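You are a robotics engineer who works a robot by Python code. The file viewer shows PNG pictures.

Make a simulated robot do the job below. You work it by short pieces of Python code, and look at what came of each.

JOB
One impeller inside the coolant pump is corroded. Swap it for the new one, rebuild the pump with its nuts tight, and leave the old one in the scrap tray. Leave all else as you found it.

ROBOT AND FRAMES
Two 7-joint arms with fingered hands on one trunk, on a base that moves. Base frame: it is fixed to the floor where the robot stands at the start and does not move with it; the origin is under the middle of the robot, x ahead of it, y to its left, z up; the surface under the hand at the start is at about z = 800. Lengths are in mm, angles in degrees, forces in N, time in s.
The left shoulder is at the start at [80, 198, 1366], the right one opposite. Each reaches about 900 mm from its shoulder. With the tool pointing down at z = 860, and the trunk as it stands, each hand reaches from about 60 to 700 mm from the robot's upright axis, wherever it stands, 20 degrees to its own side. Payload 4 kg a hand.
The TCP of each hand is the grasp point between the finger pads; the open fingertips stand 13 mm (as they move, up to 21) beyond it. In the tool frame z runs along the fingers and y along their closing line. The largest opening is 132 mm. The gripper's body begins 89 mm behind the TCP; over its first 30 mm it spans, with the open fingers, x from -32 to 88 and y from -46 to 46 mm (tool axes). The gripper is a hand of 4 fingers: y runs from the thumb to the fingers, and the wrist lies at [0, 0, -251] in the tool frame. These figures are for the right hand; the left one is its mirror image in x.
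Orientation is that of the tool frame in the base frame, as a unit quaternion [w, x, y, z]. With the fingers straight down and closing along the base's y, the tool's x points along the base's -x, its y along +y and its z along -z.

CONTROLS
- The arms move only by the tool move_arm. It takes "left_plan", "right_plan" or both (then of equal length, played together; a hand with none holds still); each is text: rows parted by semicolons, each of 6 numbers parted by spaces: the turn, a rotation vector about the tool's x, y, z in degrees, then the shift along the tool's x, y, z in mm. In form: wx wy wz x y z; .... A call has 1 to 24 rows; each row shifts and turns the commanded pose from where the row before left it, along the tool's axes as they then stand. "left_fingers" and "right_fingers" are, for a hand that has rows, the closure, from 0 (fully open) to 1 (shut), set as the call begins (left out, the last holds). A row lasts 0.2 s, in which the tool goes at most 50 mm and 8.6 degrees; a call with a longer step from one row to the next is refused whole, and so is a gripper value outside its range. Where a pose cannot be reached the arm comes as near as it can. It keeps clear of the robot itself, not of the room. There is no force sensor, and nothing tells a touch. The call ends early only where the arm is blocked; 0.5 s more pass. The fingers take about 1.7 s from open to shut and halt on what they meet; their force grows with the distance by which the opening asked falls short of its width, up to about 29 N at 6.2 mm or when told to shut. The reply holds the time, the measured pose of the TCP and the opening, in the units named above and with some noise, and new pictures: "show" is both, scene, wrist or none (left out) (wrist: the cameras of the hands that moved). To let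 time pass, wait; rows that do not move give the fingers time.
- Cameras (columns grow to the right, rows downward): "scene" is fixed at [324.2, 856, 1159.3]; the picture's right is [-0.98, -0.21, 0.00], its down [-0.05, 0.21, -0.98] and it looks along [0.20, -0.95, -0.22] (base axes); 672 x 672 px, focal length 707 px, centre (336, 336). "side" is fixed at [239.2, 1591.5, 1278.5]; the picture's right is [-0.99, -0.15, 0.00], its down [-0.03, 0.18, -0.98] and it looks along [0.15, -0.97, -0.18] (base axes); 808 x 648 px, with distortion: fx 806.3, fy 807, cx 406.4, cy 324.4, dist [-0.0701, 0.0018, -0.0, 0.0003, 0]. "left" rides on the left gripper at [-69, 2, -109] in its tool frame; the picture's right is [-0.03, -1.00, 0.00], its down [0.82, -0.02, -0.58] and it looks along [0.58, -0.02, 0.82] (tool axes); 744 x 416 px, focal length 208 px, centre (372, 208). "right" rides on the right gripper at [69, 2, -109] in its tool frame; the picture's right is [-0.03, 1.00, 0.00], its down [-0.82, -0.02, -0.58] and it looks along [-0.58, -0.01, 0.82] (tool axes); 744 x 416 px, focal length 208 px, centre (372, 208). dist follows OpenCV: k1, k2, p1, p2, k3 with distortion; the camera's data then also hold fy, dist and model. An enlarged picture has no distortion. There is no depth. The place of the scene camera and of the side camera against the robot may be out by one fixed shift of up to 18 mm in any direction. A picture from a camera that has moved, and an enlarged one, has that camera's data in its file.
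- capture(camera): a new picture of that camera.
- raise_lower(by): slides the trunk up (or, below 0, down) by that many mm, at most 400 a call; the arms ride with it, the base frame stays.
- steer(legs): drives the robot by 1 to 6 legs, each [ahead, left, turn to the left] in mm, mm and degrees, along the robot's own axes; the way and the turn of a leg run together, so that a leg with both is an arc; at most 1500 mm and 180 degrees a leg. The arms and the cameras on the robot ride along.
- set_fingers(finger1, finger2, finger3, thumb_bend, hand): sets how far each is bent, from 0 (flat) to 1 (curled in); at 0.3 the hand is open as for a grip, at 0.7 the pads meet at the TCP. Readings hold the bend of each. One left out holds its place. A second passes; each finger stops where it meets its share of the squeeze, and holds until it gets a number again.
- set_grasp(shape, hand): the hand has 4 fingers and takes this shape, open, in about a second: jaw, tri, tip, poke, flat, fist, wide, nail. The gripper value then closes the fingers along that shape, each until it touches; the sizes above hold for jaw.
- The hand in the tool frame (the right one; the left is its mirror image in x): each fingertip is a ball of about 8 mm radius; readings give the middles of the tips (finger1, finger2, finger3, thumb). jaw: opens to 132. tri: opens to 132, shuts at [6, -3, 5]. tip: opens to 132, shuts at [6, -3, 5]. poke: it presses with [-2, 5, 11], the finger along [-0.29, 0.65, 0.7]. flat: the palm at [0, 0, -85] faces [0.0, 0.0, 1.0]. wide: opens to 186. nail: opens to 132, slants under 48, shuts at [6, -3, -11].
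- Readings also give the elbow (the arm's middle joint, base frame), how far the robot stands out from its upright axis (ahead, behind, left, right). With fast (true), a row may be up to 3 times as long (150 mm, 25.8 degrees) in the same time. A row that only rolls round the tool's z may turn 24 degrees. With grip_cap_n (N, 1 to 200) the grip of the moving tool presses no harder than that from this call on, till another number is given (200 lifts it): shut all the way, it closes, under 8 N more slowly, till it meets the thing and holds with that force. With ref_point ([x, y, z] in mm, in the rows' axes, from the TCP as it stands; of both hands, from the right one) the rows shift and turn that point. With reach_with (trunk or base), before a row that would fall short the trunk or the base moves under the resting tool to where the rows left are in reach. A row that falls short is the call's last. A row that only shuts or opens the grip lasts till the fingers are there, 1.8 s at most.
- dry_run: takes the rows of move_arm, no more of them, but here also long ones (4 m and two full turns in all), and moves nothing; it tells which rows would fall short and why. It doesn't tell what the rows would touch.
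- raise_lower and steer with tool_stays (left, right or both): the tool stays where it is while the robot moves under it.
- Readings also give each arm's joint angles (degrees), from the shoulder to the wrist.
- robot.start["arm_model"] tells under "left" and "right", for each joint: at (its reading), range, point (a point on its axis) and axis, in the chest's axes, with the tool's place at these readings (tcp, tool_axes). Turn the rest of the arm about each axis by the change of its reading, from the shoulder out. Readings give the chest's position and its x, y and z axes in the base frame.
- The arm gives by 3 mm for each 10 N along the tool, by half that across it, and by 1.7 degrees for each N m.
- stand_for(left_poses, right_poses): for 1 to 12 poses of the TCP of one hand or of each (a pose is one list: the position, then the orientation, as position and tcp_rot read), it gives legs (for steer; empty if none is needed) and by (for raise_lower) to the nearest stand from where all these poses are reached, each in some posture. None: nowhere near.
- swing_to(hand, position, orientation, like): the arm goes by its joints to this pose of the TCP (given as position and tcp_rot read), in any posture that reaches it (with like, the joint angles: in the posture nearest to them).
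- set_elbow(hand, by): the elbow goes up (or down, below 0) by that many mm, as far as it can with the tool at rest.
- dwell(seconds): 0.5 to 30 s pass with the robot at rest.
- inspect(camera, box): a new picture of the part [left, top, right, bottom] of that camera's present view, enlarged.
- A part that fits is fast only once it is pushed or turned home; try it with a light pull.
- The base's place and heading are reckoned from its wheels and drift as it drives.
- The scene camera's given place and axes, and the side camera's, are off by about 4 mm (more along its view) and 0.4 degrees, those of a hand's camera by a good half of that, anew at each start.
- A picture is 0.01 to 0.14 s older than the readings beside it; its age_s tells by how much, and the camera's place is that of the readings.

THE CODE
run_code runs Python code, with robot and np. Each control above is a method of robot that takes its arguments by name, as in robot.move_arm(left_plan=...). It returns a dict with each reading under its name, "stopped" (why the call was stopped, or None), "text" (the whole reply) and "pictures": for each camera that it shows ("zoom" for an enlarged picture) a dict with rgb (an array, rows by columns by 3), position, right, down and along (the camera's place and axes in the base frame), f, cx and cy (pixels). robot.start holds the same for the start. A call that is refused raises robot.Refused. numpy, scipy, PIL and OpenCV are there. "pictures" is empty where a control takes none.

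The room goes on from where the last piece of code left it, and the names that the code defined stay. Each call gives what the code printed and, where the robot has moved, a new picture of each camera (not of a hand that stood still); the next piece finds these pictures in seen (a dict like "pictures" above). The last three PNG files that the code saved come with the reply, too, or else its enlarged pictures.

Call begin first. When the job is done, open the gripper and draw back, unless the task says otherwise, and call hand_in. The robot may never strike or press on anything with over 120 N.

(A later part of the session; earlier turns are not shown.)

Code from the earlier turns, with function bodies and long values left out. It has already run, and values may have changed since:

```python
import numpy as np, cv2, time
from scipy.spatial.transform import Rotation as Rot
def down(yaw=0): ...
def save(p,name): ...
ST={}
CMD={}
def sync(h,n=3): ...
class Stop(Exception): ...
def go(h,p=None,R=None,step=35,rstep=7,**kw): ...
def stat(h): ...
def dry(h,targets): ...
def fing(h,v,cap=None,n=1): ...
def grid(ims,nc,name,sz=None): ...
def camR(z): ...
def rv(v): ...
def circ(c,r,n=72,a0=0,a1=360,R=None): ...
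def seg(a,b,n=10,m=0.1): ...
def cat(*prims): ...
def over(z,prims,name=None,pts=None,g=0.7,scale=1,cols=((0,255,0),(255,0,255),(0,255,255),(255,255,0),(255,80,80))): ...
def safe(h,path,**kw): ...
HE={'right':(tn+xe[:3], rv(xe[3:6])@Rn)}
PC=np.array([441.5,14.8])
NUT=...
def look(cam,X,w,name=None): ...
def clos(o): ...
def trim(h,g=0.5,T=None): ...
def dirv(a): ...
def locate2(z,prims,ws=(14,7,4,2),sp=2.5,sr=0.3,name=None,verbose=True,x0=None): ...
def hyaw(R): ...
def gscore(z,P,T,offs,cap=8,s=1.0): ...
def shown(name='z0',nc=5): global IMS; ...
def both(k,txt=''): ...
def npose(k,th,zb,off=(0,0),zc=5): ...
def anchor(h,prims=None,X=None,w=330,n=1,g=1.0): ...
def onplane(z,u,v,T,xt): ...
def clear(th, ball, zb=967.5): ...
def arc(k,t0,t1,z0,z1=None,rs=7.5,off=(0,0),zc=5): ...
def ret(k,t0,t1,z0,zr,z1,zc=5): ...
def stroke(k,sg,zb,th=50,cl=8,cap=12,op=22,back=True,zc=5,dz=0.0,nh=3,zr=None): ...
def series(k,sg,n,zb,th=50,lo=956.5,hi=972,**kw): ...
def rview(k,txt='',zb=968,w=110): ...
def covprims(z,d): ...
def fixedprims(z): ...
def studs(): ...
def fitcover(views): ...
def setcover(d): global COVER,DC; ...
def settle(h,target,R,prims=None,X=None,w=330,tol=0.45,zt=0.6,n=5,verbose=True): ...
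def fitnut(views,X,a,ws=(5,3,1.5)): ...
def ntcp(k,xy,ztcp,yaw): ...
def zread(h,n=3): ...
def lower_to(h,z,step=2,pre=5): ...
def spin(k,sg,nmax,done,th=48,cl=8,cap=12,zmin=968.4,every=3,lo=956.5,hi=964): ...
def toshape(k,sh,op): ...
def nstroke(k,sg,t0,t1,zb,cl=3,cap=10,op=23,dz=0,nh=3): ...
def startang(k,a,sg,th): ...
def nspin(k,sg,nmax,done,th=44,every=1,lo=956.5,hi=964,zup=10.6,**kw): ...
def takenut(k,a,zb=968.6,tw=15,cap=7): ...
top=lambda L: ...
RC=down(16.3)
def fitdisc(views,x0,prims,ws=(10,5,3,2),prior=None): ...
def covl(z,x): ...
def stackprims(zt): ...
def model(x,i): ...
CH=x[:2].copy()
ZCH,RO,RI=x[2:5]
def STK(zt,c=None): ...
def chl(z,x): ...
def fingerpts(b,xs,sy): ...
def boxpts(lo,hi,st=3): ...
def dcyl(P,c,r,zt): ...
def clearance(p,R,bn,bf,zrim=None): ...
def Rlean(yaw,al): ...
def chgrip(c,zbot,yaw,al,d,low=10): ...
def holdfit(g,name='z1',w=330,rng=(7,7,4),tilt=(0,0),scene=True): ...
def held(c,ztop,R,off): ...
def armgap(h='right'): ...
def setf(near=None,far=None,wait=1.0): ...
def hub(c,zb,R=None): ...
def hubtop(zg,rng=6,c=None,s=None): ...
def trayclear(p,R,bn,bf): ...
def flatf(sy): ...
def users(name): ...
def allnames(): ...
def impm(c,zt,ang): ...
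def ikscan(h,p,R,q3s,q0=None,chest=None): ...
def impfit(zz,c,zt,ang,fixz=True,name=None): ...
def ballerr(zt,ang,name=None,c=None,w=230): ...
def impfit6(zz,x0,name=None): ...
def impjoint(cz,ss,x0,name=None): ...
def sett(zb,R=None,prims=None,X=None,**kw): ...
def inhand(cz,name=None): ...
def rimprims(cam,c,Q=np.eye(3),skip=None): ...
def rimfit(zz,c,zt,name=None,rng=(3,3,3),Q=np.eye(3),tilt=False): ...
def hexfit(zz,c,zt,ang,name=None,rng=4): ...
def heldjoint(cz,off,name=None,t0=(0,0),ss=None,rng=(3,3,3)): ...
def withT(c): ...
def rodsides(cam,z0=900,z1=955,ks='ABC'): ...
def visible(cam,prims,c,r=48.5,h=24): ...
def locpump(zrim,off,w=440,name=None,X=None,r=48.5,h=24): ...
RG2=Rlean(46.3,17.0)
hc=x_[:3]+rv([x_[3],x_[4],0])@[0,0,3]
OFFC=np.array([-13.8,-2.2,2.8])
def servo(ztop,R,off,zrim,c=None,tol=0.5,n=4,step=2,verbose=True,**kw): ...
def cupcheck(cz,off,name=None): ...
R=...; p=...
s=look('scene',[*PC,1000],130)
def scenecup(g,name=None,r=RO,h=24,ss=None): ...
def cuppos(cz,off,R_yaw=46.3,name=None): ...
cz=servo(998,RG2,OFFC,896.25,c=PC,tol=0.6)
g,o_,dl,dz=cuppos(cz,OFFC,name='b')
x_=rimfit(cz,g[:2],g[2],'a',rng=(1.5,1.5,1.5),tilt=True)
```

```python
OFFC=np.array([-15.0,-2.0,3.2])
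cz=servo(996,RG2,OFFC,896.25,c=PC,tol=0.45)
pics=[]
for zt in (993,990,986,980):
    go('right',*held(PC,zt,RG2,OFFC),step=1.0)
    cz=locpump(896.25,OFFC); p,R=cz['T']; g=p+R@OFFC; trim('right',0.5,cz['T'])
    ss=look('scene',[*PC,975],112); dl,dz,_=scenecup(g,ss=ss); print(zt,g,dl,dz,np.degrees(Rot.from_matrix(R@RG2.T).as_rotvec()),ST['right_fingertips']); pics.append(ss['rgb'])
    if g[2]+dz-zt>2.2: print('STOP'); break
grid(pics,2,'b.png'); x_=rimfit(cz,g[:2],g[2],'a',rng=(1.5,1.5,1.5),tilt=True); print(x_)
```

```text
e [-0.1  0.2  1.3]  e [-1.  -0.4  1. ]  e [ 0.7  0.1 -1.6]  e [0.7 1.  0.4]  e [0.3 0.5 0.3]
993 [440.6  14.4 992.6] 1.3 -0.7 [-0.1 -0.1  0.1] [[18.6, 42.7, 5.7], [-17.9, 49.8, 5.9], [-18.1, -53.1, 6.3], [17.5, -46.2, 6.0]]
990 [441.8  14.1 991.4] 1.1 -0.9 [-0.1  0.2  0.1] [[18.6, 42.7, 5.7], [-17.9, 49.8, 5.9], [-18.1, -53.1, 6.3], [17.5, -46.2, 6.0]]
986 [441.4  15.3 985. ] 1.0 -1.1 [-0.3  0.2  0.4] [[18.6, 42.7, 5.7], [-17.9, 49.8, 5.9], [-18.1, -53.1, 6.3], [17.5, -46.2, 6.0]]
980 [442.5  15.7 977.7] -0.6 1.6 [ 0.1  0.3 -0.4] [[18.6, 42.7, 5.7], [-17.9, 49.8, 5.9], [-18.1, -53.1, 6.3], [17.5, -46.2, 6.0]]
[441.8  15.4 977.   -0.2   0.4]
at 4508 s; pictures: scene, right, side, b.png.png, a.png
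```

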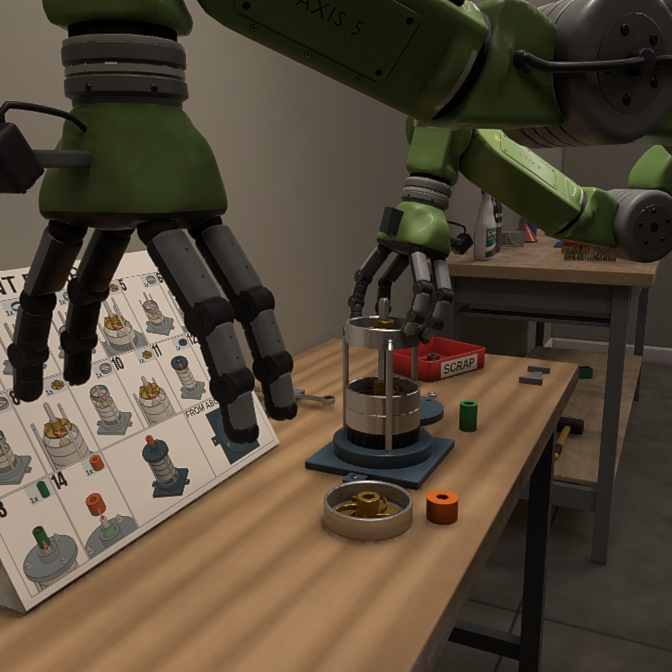

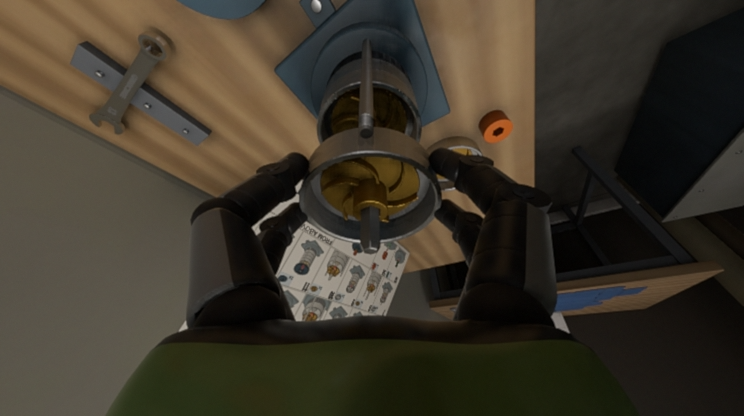

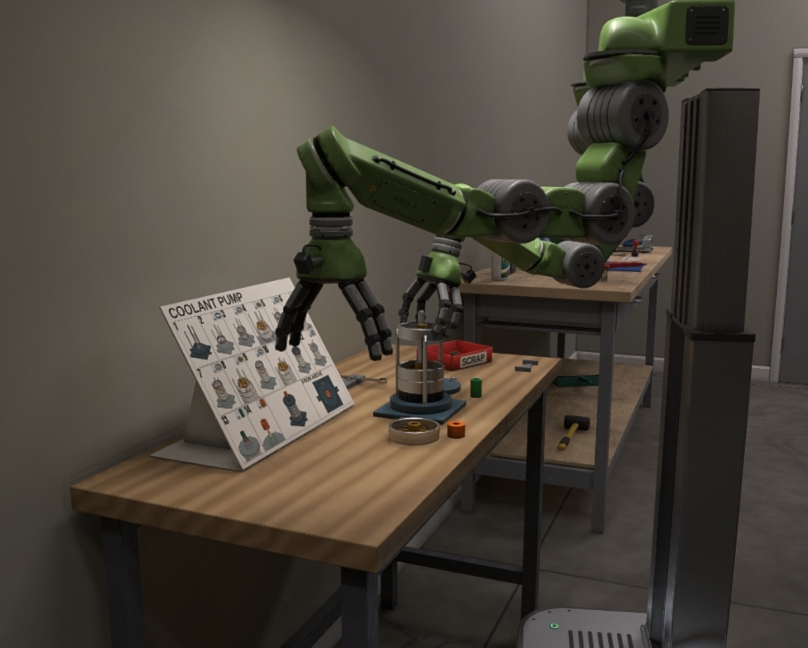

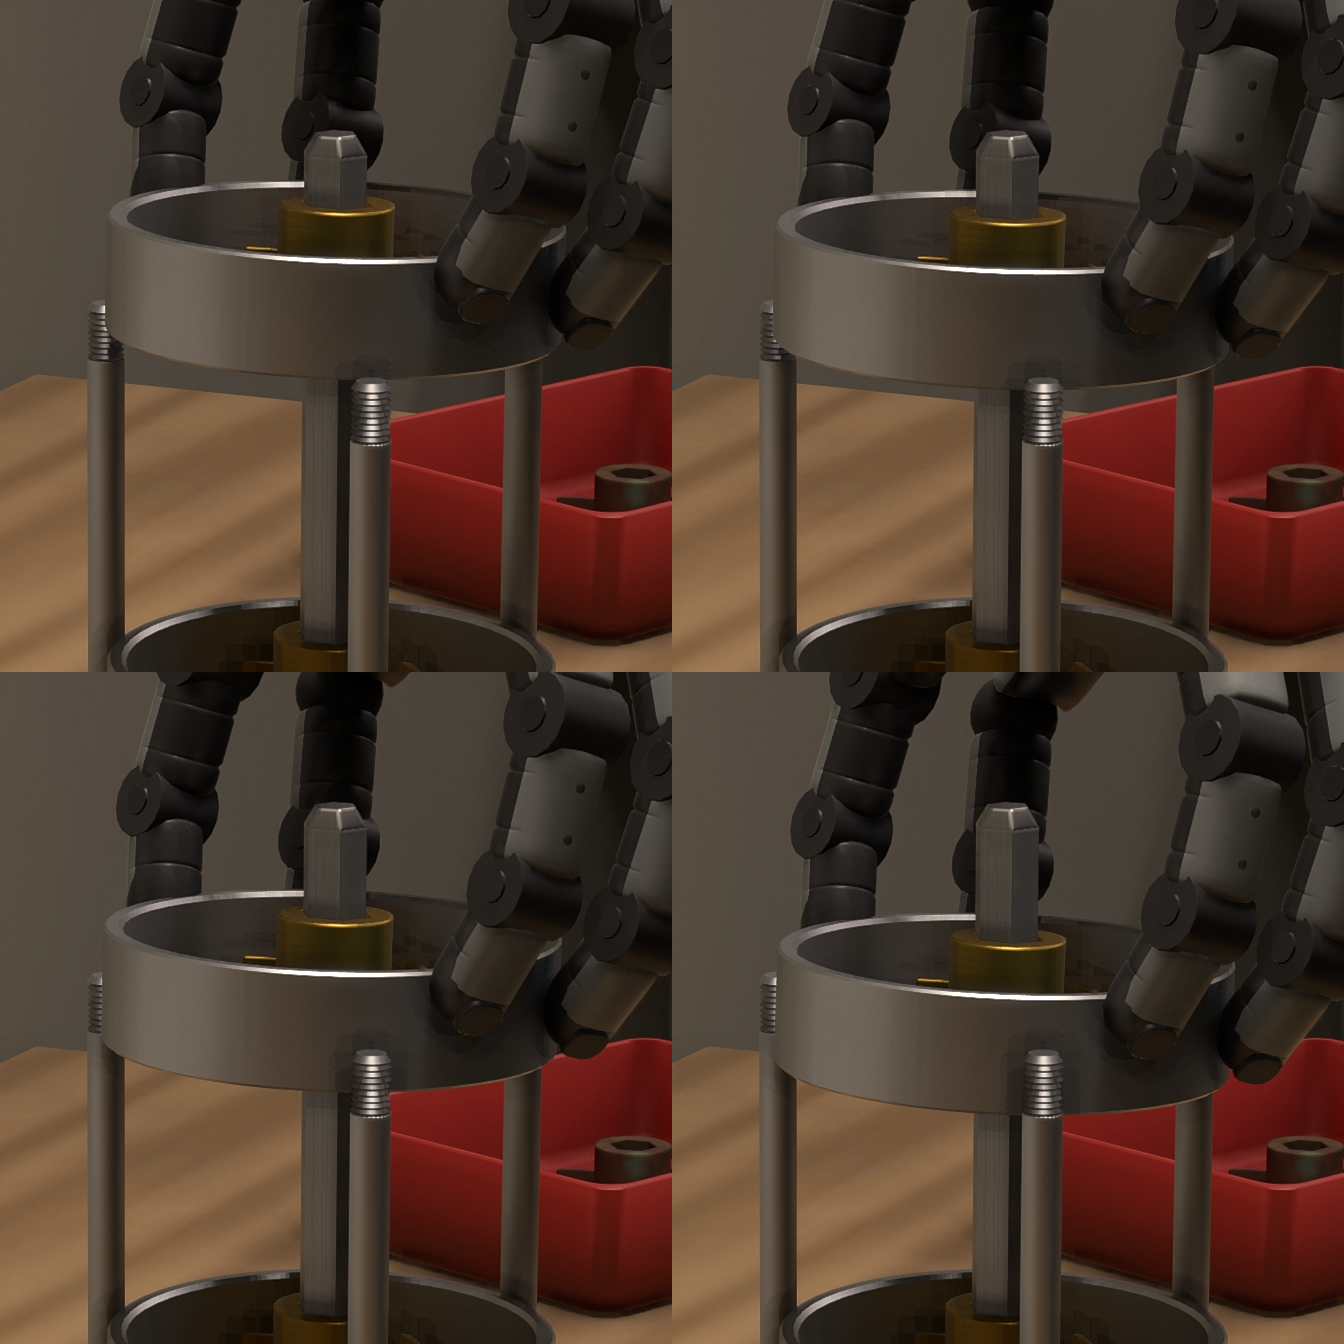

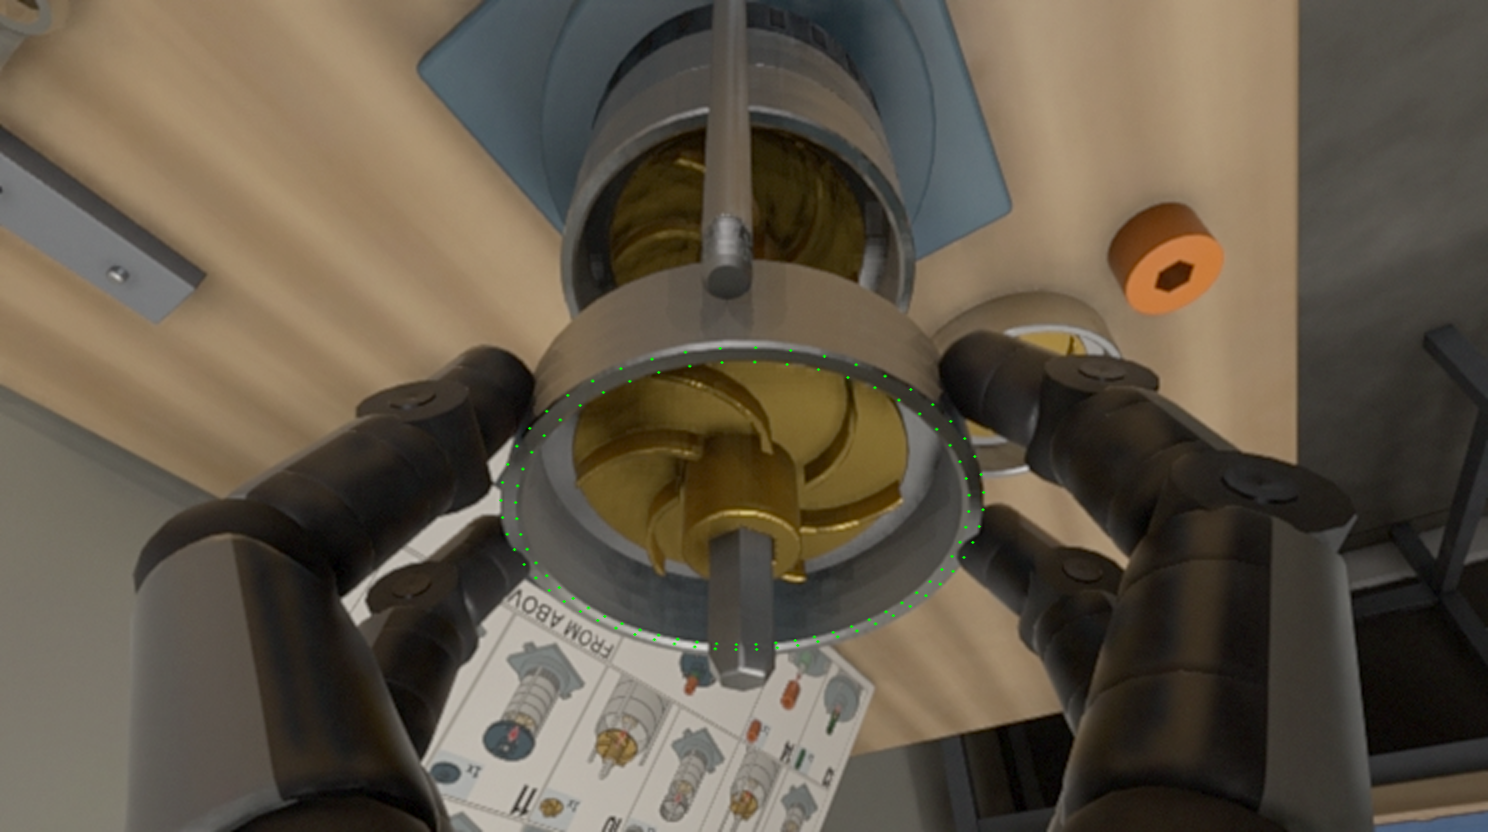

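```python
print(clearance(*held(PC,920.25,RG2,OFFC),45,51.5),clearance(*held(PC,920.25,Rlean(46.3,17.5),OFFC),45,51.5))
pics=[]
for zt,al in ((972,17),(963,17),(954,17),(945,17.2),(936,17.4),(929,17.5),(924,17.5)):
    R_=Rlean(46.3,al); go('right',*held(PC,zt,R_,OFFC),step=1.8,rstep=0.3)
    pr_=zread('right',3); t_=held(PC,zt,R_,OFFC)[0]
    cz=locpump(896.25,OFFC); p,R=cz['T']; g=p+R@OFFC
    ss=look('scene',[*PC,zt+10],130); dl,dz,_=scenecup(np.array([*PC,zt]),ss=ss); print(zt,'vis',g,'read',pr_-t_,'scene',dl,dz,np.degrees(Rot.from_matrix(R@R_.T).as_rotvec())); pics.append(ss['rgb'])
    if np.linalg.norm(g-[*PC,zt])<2.5: trim('right',0.4,cz['T'])
    if dz>2.4 and pr_[2]-t_[2]>1.5: print('STOP'); break
grid(pics[-4:],2,'b'); over(cz,[cz['pr']],'a',scale=2); print(ST['right_fingertips'])
```

```text
{'palm': [3.4, 26.3], 'box': [20.4, 69.5], 'cam': [100.9, 61.8], 'near': [38.1, 23.1], 'far': [17.6, 11.0]} {'palm': [4.1, 25.9], 'box': [20.6, 68.9], 'cam': [101.6, 61.9], 'near': [38.1, 22.8], 'far': [18.1, 11.0]}
972 vis [441.4  13.1 972.3] read [1.6 1.7 0.2] scene -0.05 0.9 [ 0.6 -0.1 -0.6]
963 vis [440.1  13.6 965.4] read [ 1.6  1.1 -0.1] scene -1.25 -1.0 [ 0.7  0.1 -0.2]
954 vis [441.2  14.9 953.6] read [ 0.3  1.7 -2.1] scene -0.0 -0.3 [-0.1 -0.1 -0.3]
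945 vis [440.8  13.1 947.6] read [ 2.1 -0.2 -1.8] scene 1.75 0.7 [ 0.4 -0.5 -0.1]
936 vis [442.  16. 938.] read [ 2.8  2.8 -0.1] scene 1.3 1.0 [ 0.3 -0.2 -0.1]
929 vis [441.6  15.2 929.6] read [ 0.5  1.9 -0.3] scene 1.35 -0.2 [-1.6 -0.1 -0.6]
924 vis [440.6  14.5 923.1] read [ 0.8  1.6 -1.6] scene -0.1 -0.7 [0.4 0.2 0.4]
[[18.4, 41.4, 6.1], [-17.9, 49.8, 5.9], [-18.1, -53.1, 6.3], [17.8, -45.2, 5.6]]
at 4529 s; pictures: scene, right, side, b.png, a.png
```

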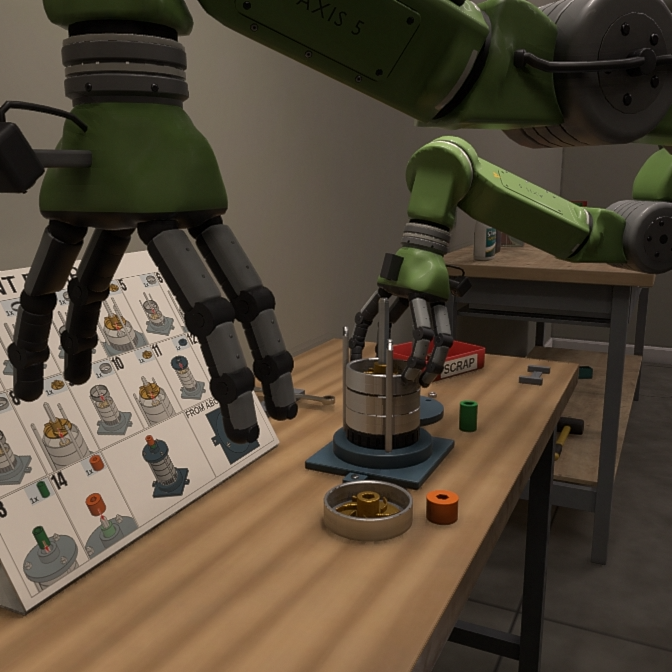

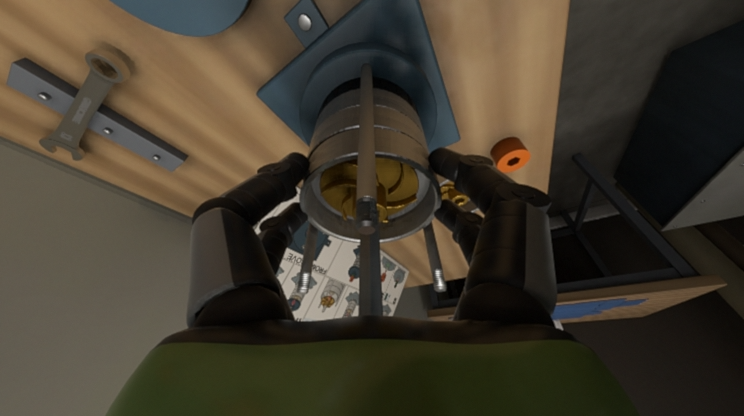

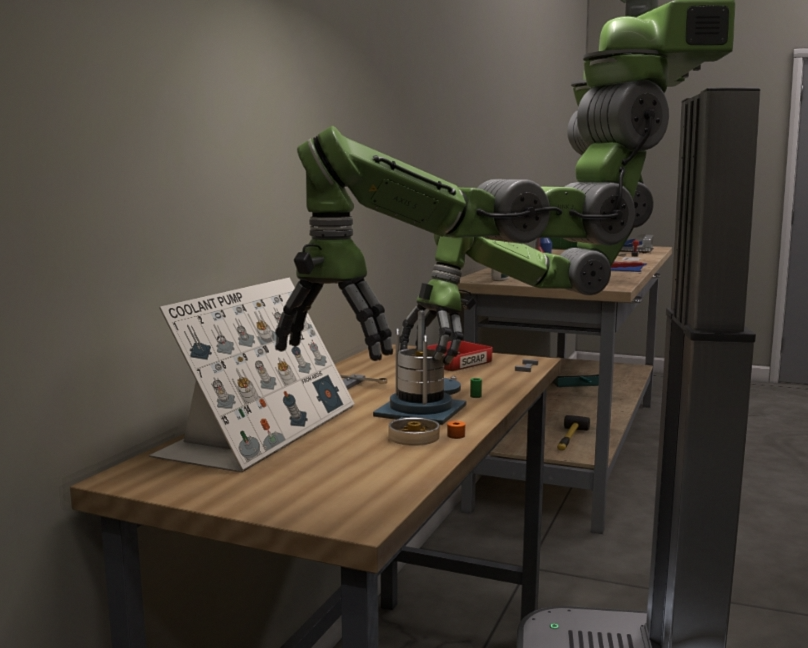

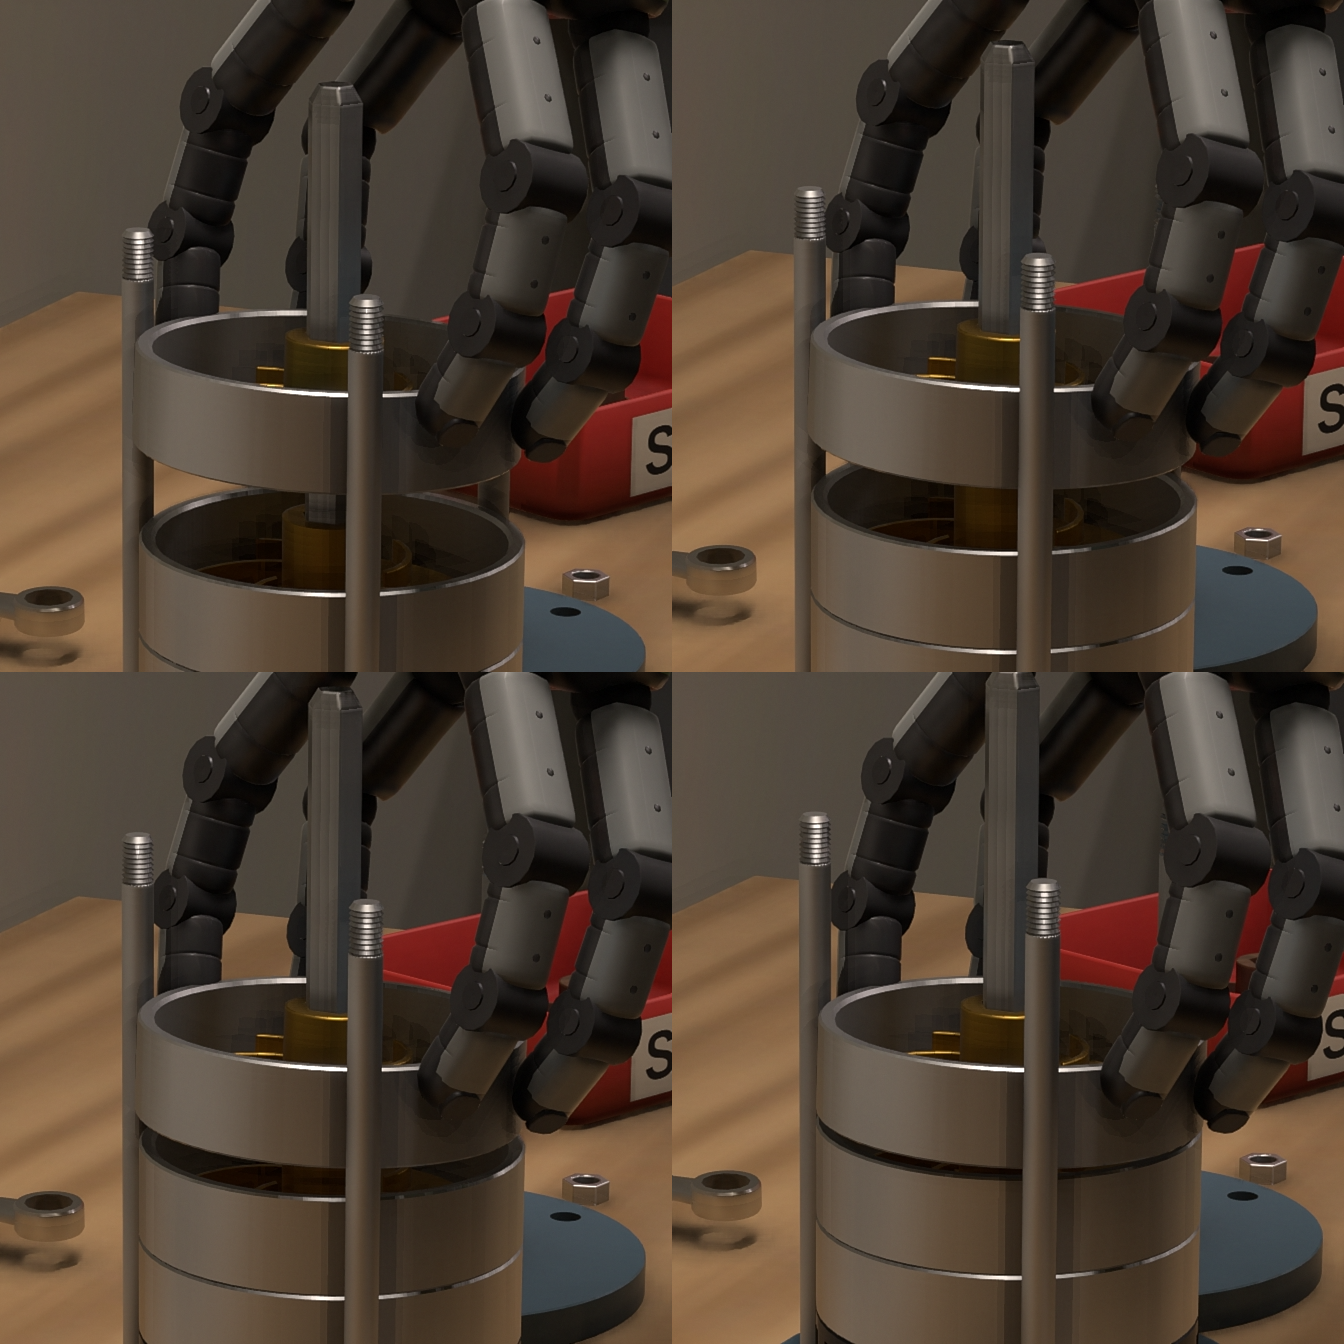

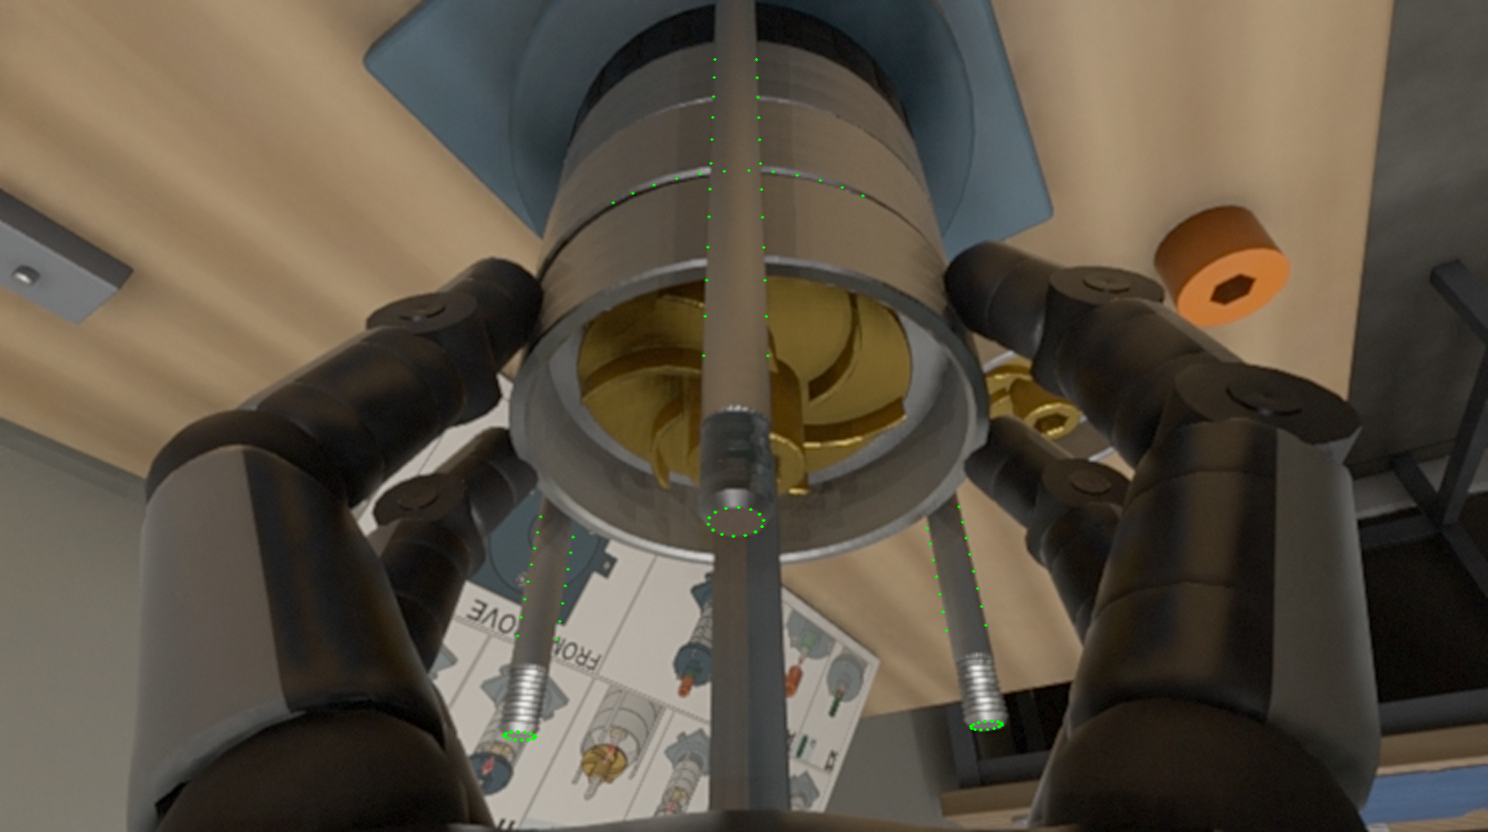

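```python
R_=Rlean(46.3,17.5); go('right',*held(PC,921.0,R_,OFFC),step=0.8)
sa=look('scene',[*PC,915],112); print(scenecup(np.array([*PC,920.25]),ss=sa)[:2])
fing('right',clos(90),cap=7,n=3); fing('right',clos(106),cap=7,n=3); print(ST['right_fingertips'])
sb=look('scene',[*PC,915],112); print(scenecup(np.array([*PC,920.25]),ss=sb)[:2])
p0=CMD['right'][0].copy()
go('right',p0+[0,0,15],R_,step=3); go('right',p0+[0,0,60],R_,step=6); go('right',p0+[0,0,140],R_,step=12)
ht=hubtop(926,4); print(ht[:2]); sc3=look('scene',[*PC,915],112)
grid([sa['rgb'],sb['rgb']],2,'c'); over(sc3,[circ([*PC,926],11.8,24),circ([*CH,920.25],RO,48)],'b',scale=2)
z=look('right',[*PC,920],220); save(z,'a')
```

```text
(np.float64(0.4), np.float64(0.1))
[[18.4, 61.2, 5.2], [-18.0, 60.8, 6.2], [-17.9, -61.2, 6.0], [19.7, -61.7, 4.6]]
(np.float64(0.15), np.float64(0.1))
(np.float64(926.2), 0.56)
at 4539 s; pictures: scene, right, side, c.png, b.png, a.png
```

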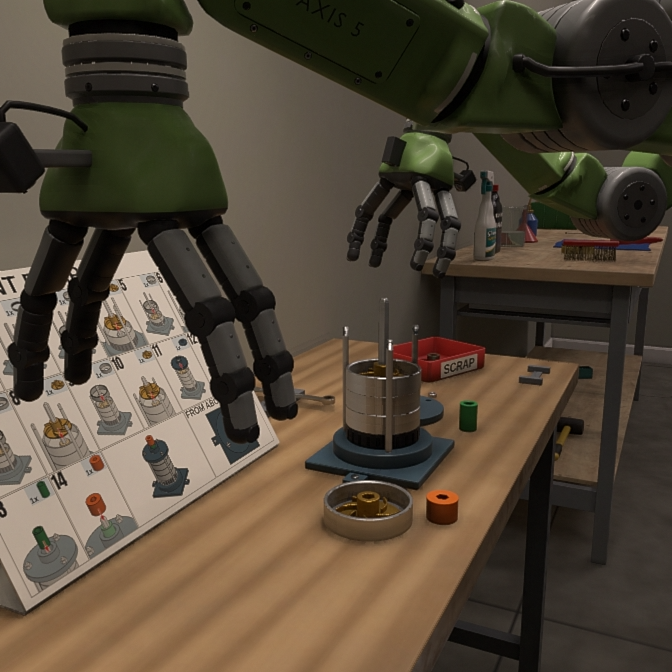

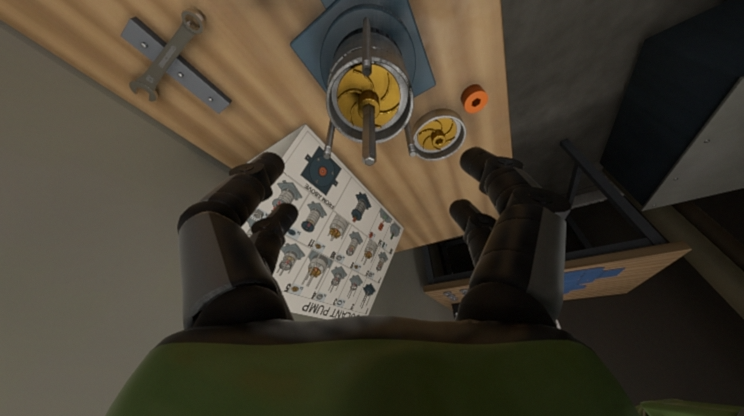

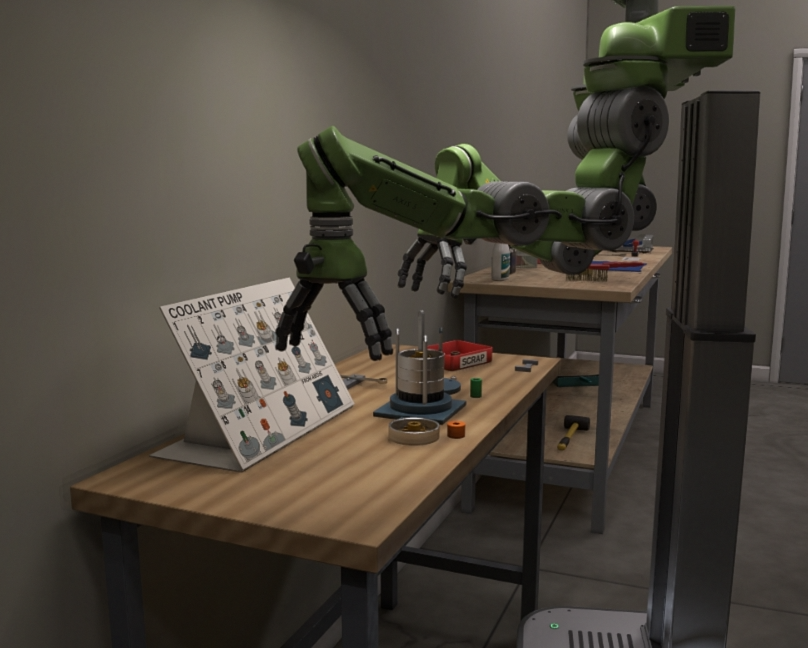

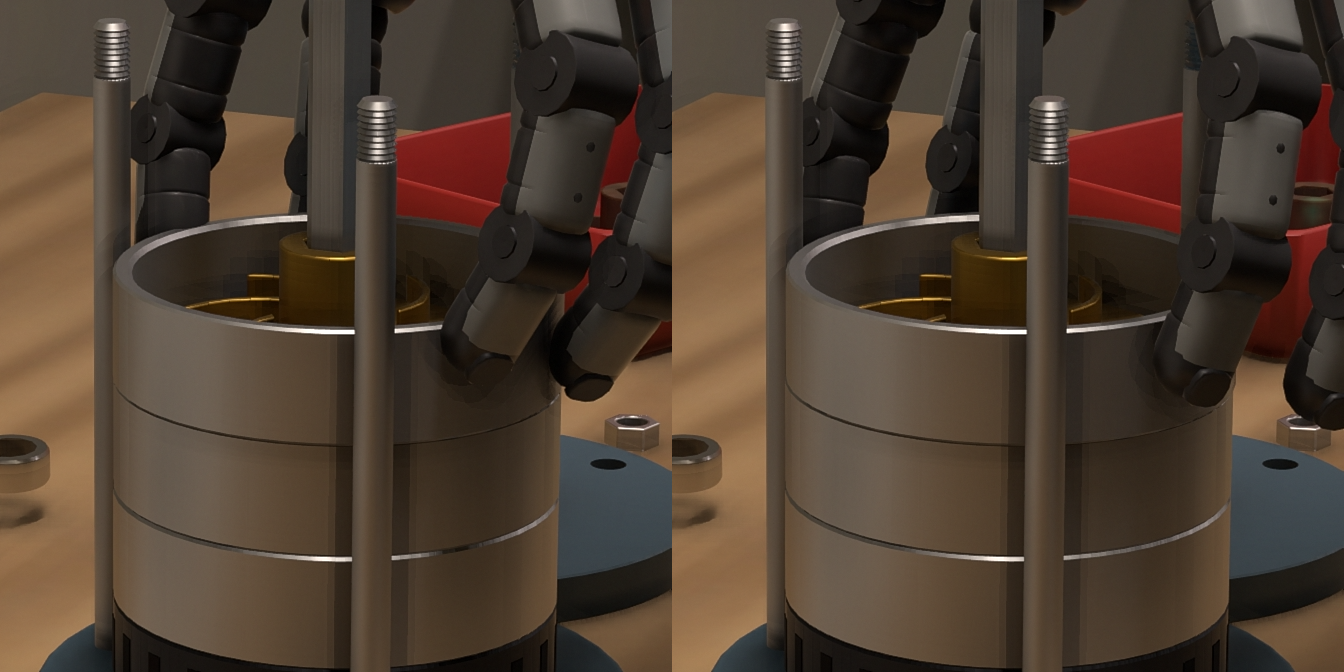

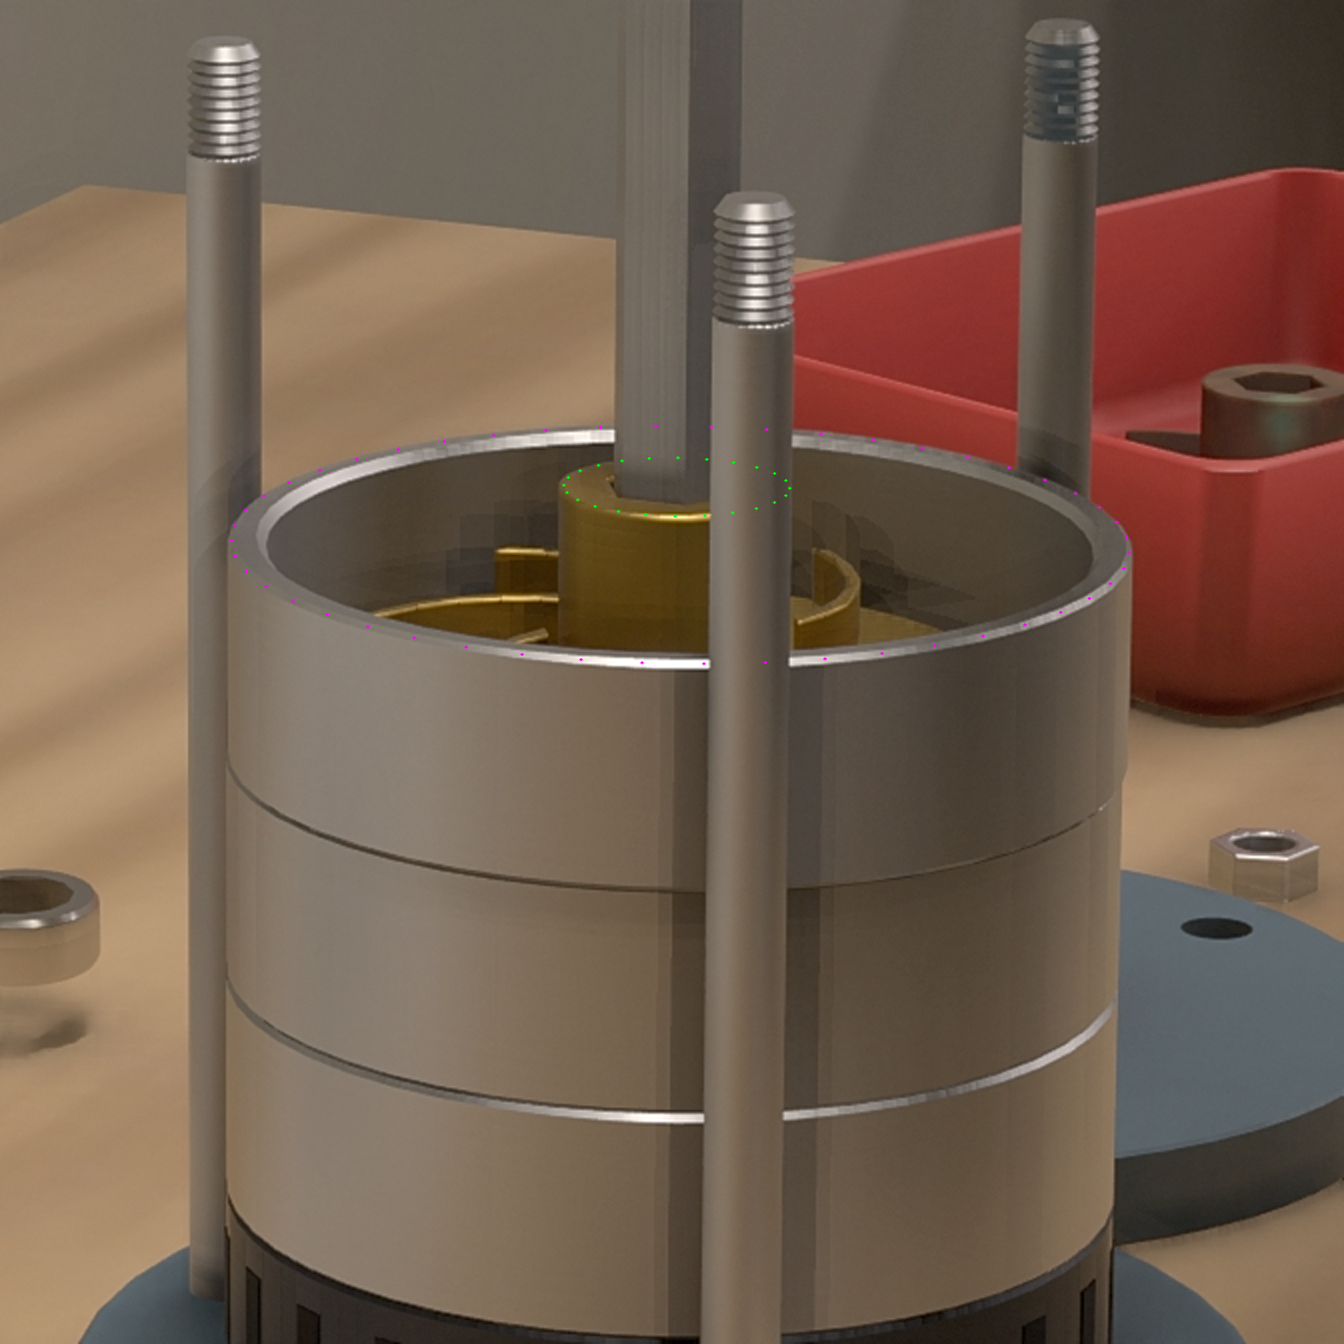

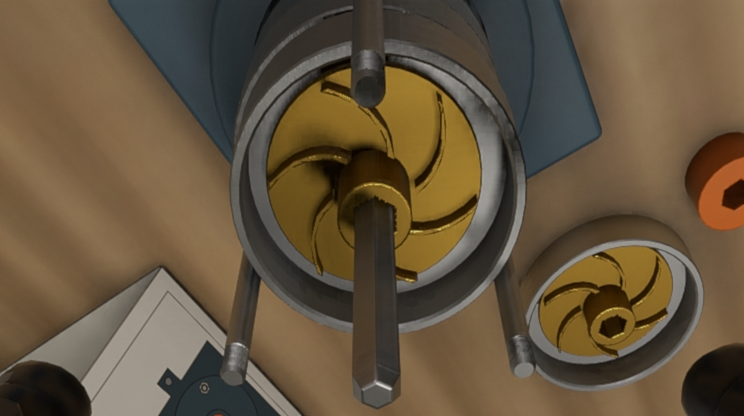

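```python
U4=np.array([432.3,184.6]); print(np.allclose(RC,down(16.3)))
path=[(np.array([*U4,1060.]),RC),(np.array([*U4,900.]),RC),(np.array([*U4,860.]),RC)]
print(dry('right',path+[(np.array([*U4,821.]),RC)]))
safe('right',path,step=16,rstep=3); sync('right'); stat('right'); print(armgap())
z=look('right',[*U4,818],280); x_=rimfit(z,U4,823.6,'a',rng=(4,4,4)); h_=hexfit(z,x_[:2],x_[2]+3,16,'c'); print(x_,h_)
s=look('scene',[*U4,830],170); over(s,[cat(circ([*x_[:2],823.7],RO,48))],'b',scale=2)
```

```text
True
every row is in reach
right fingertips at the last pose, as now bent (base frame): [[398.0, 242.0, 817.0], [433.0, 252.0, 816.0], [468.0, 135.0, 815.0], [432.0, 124.0, 816.0]]
right pos [432.9 187.8 860.2] err [ 0. -0. -0.] [ 0. -0. -0.] open 105.0 q [-47.4, 26.1, 13.5, 55.9, 141.7, 116.0, 82.1] chest 1376.1 t 4547.2
139.0
[432.5 183.6 822.4] [432.3 183.9  16.6]
at 4547 s; pictures: scene, right, side, a.png, c.png, b.png
```

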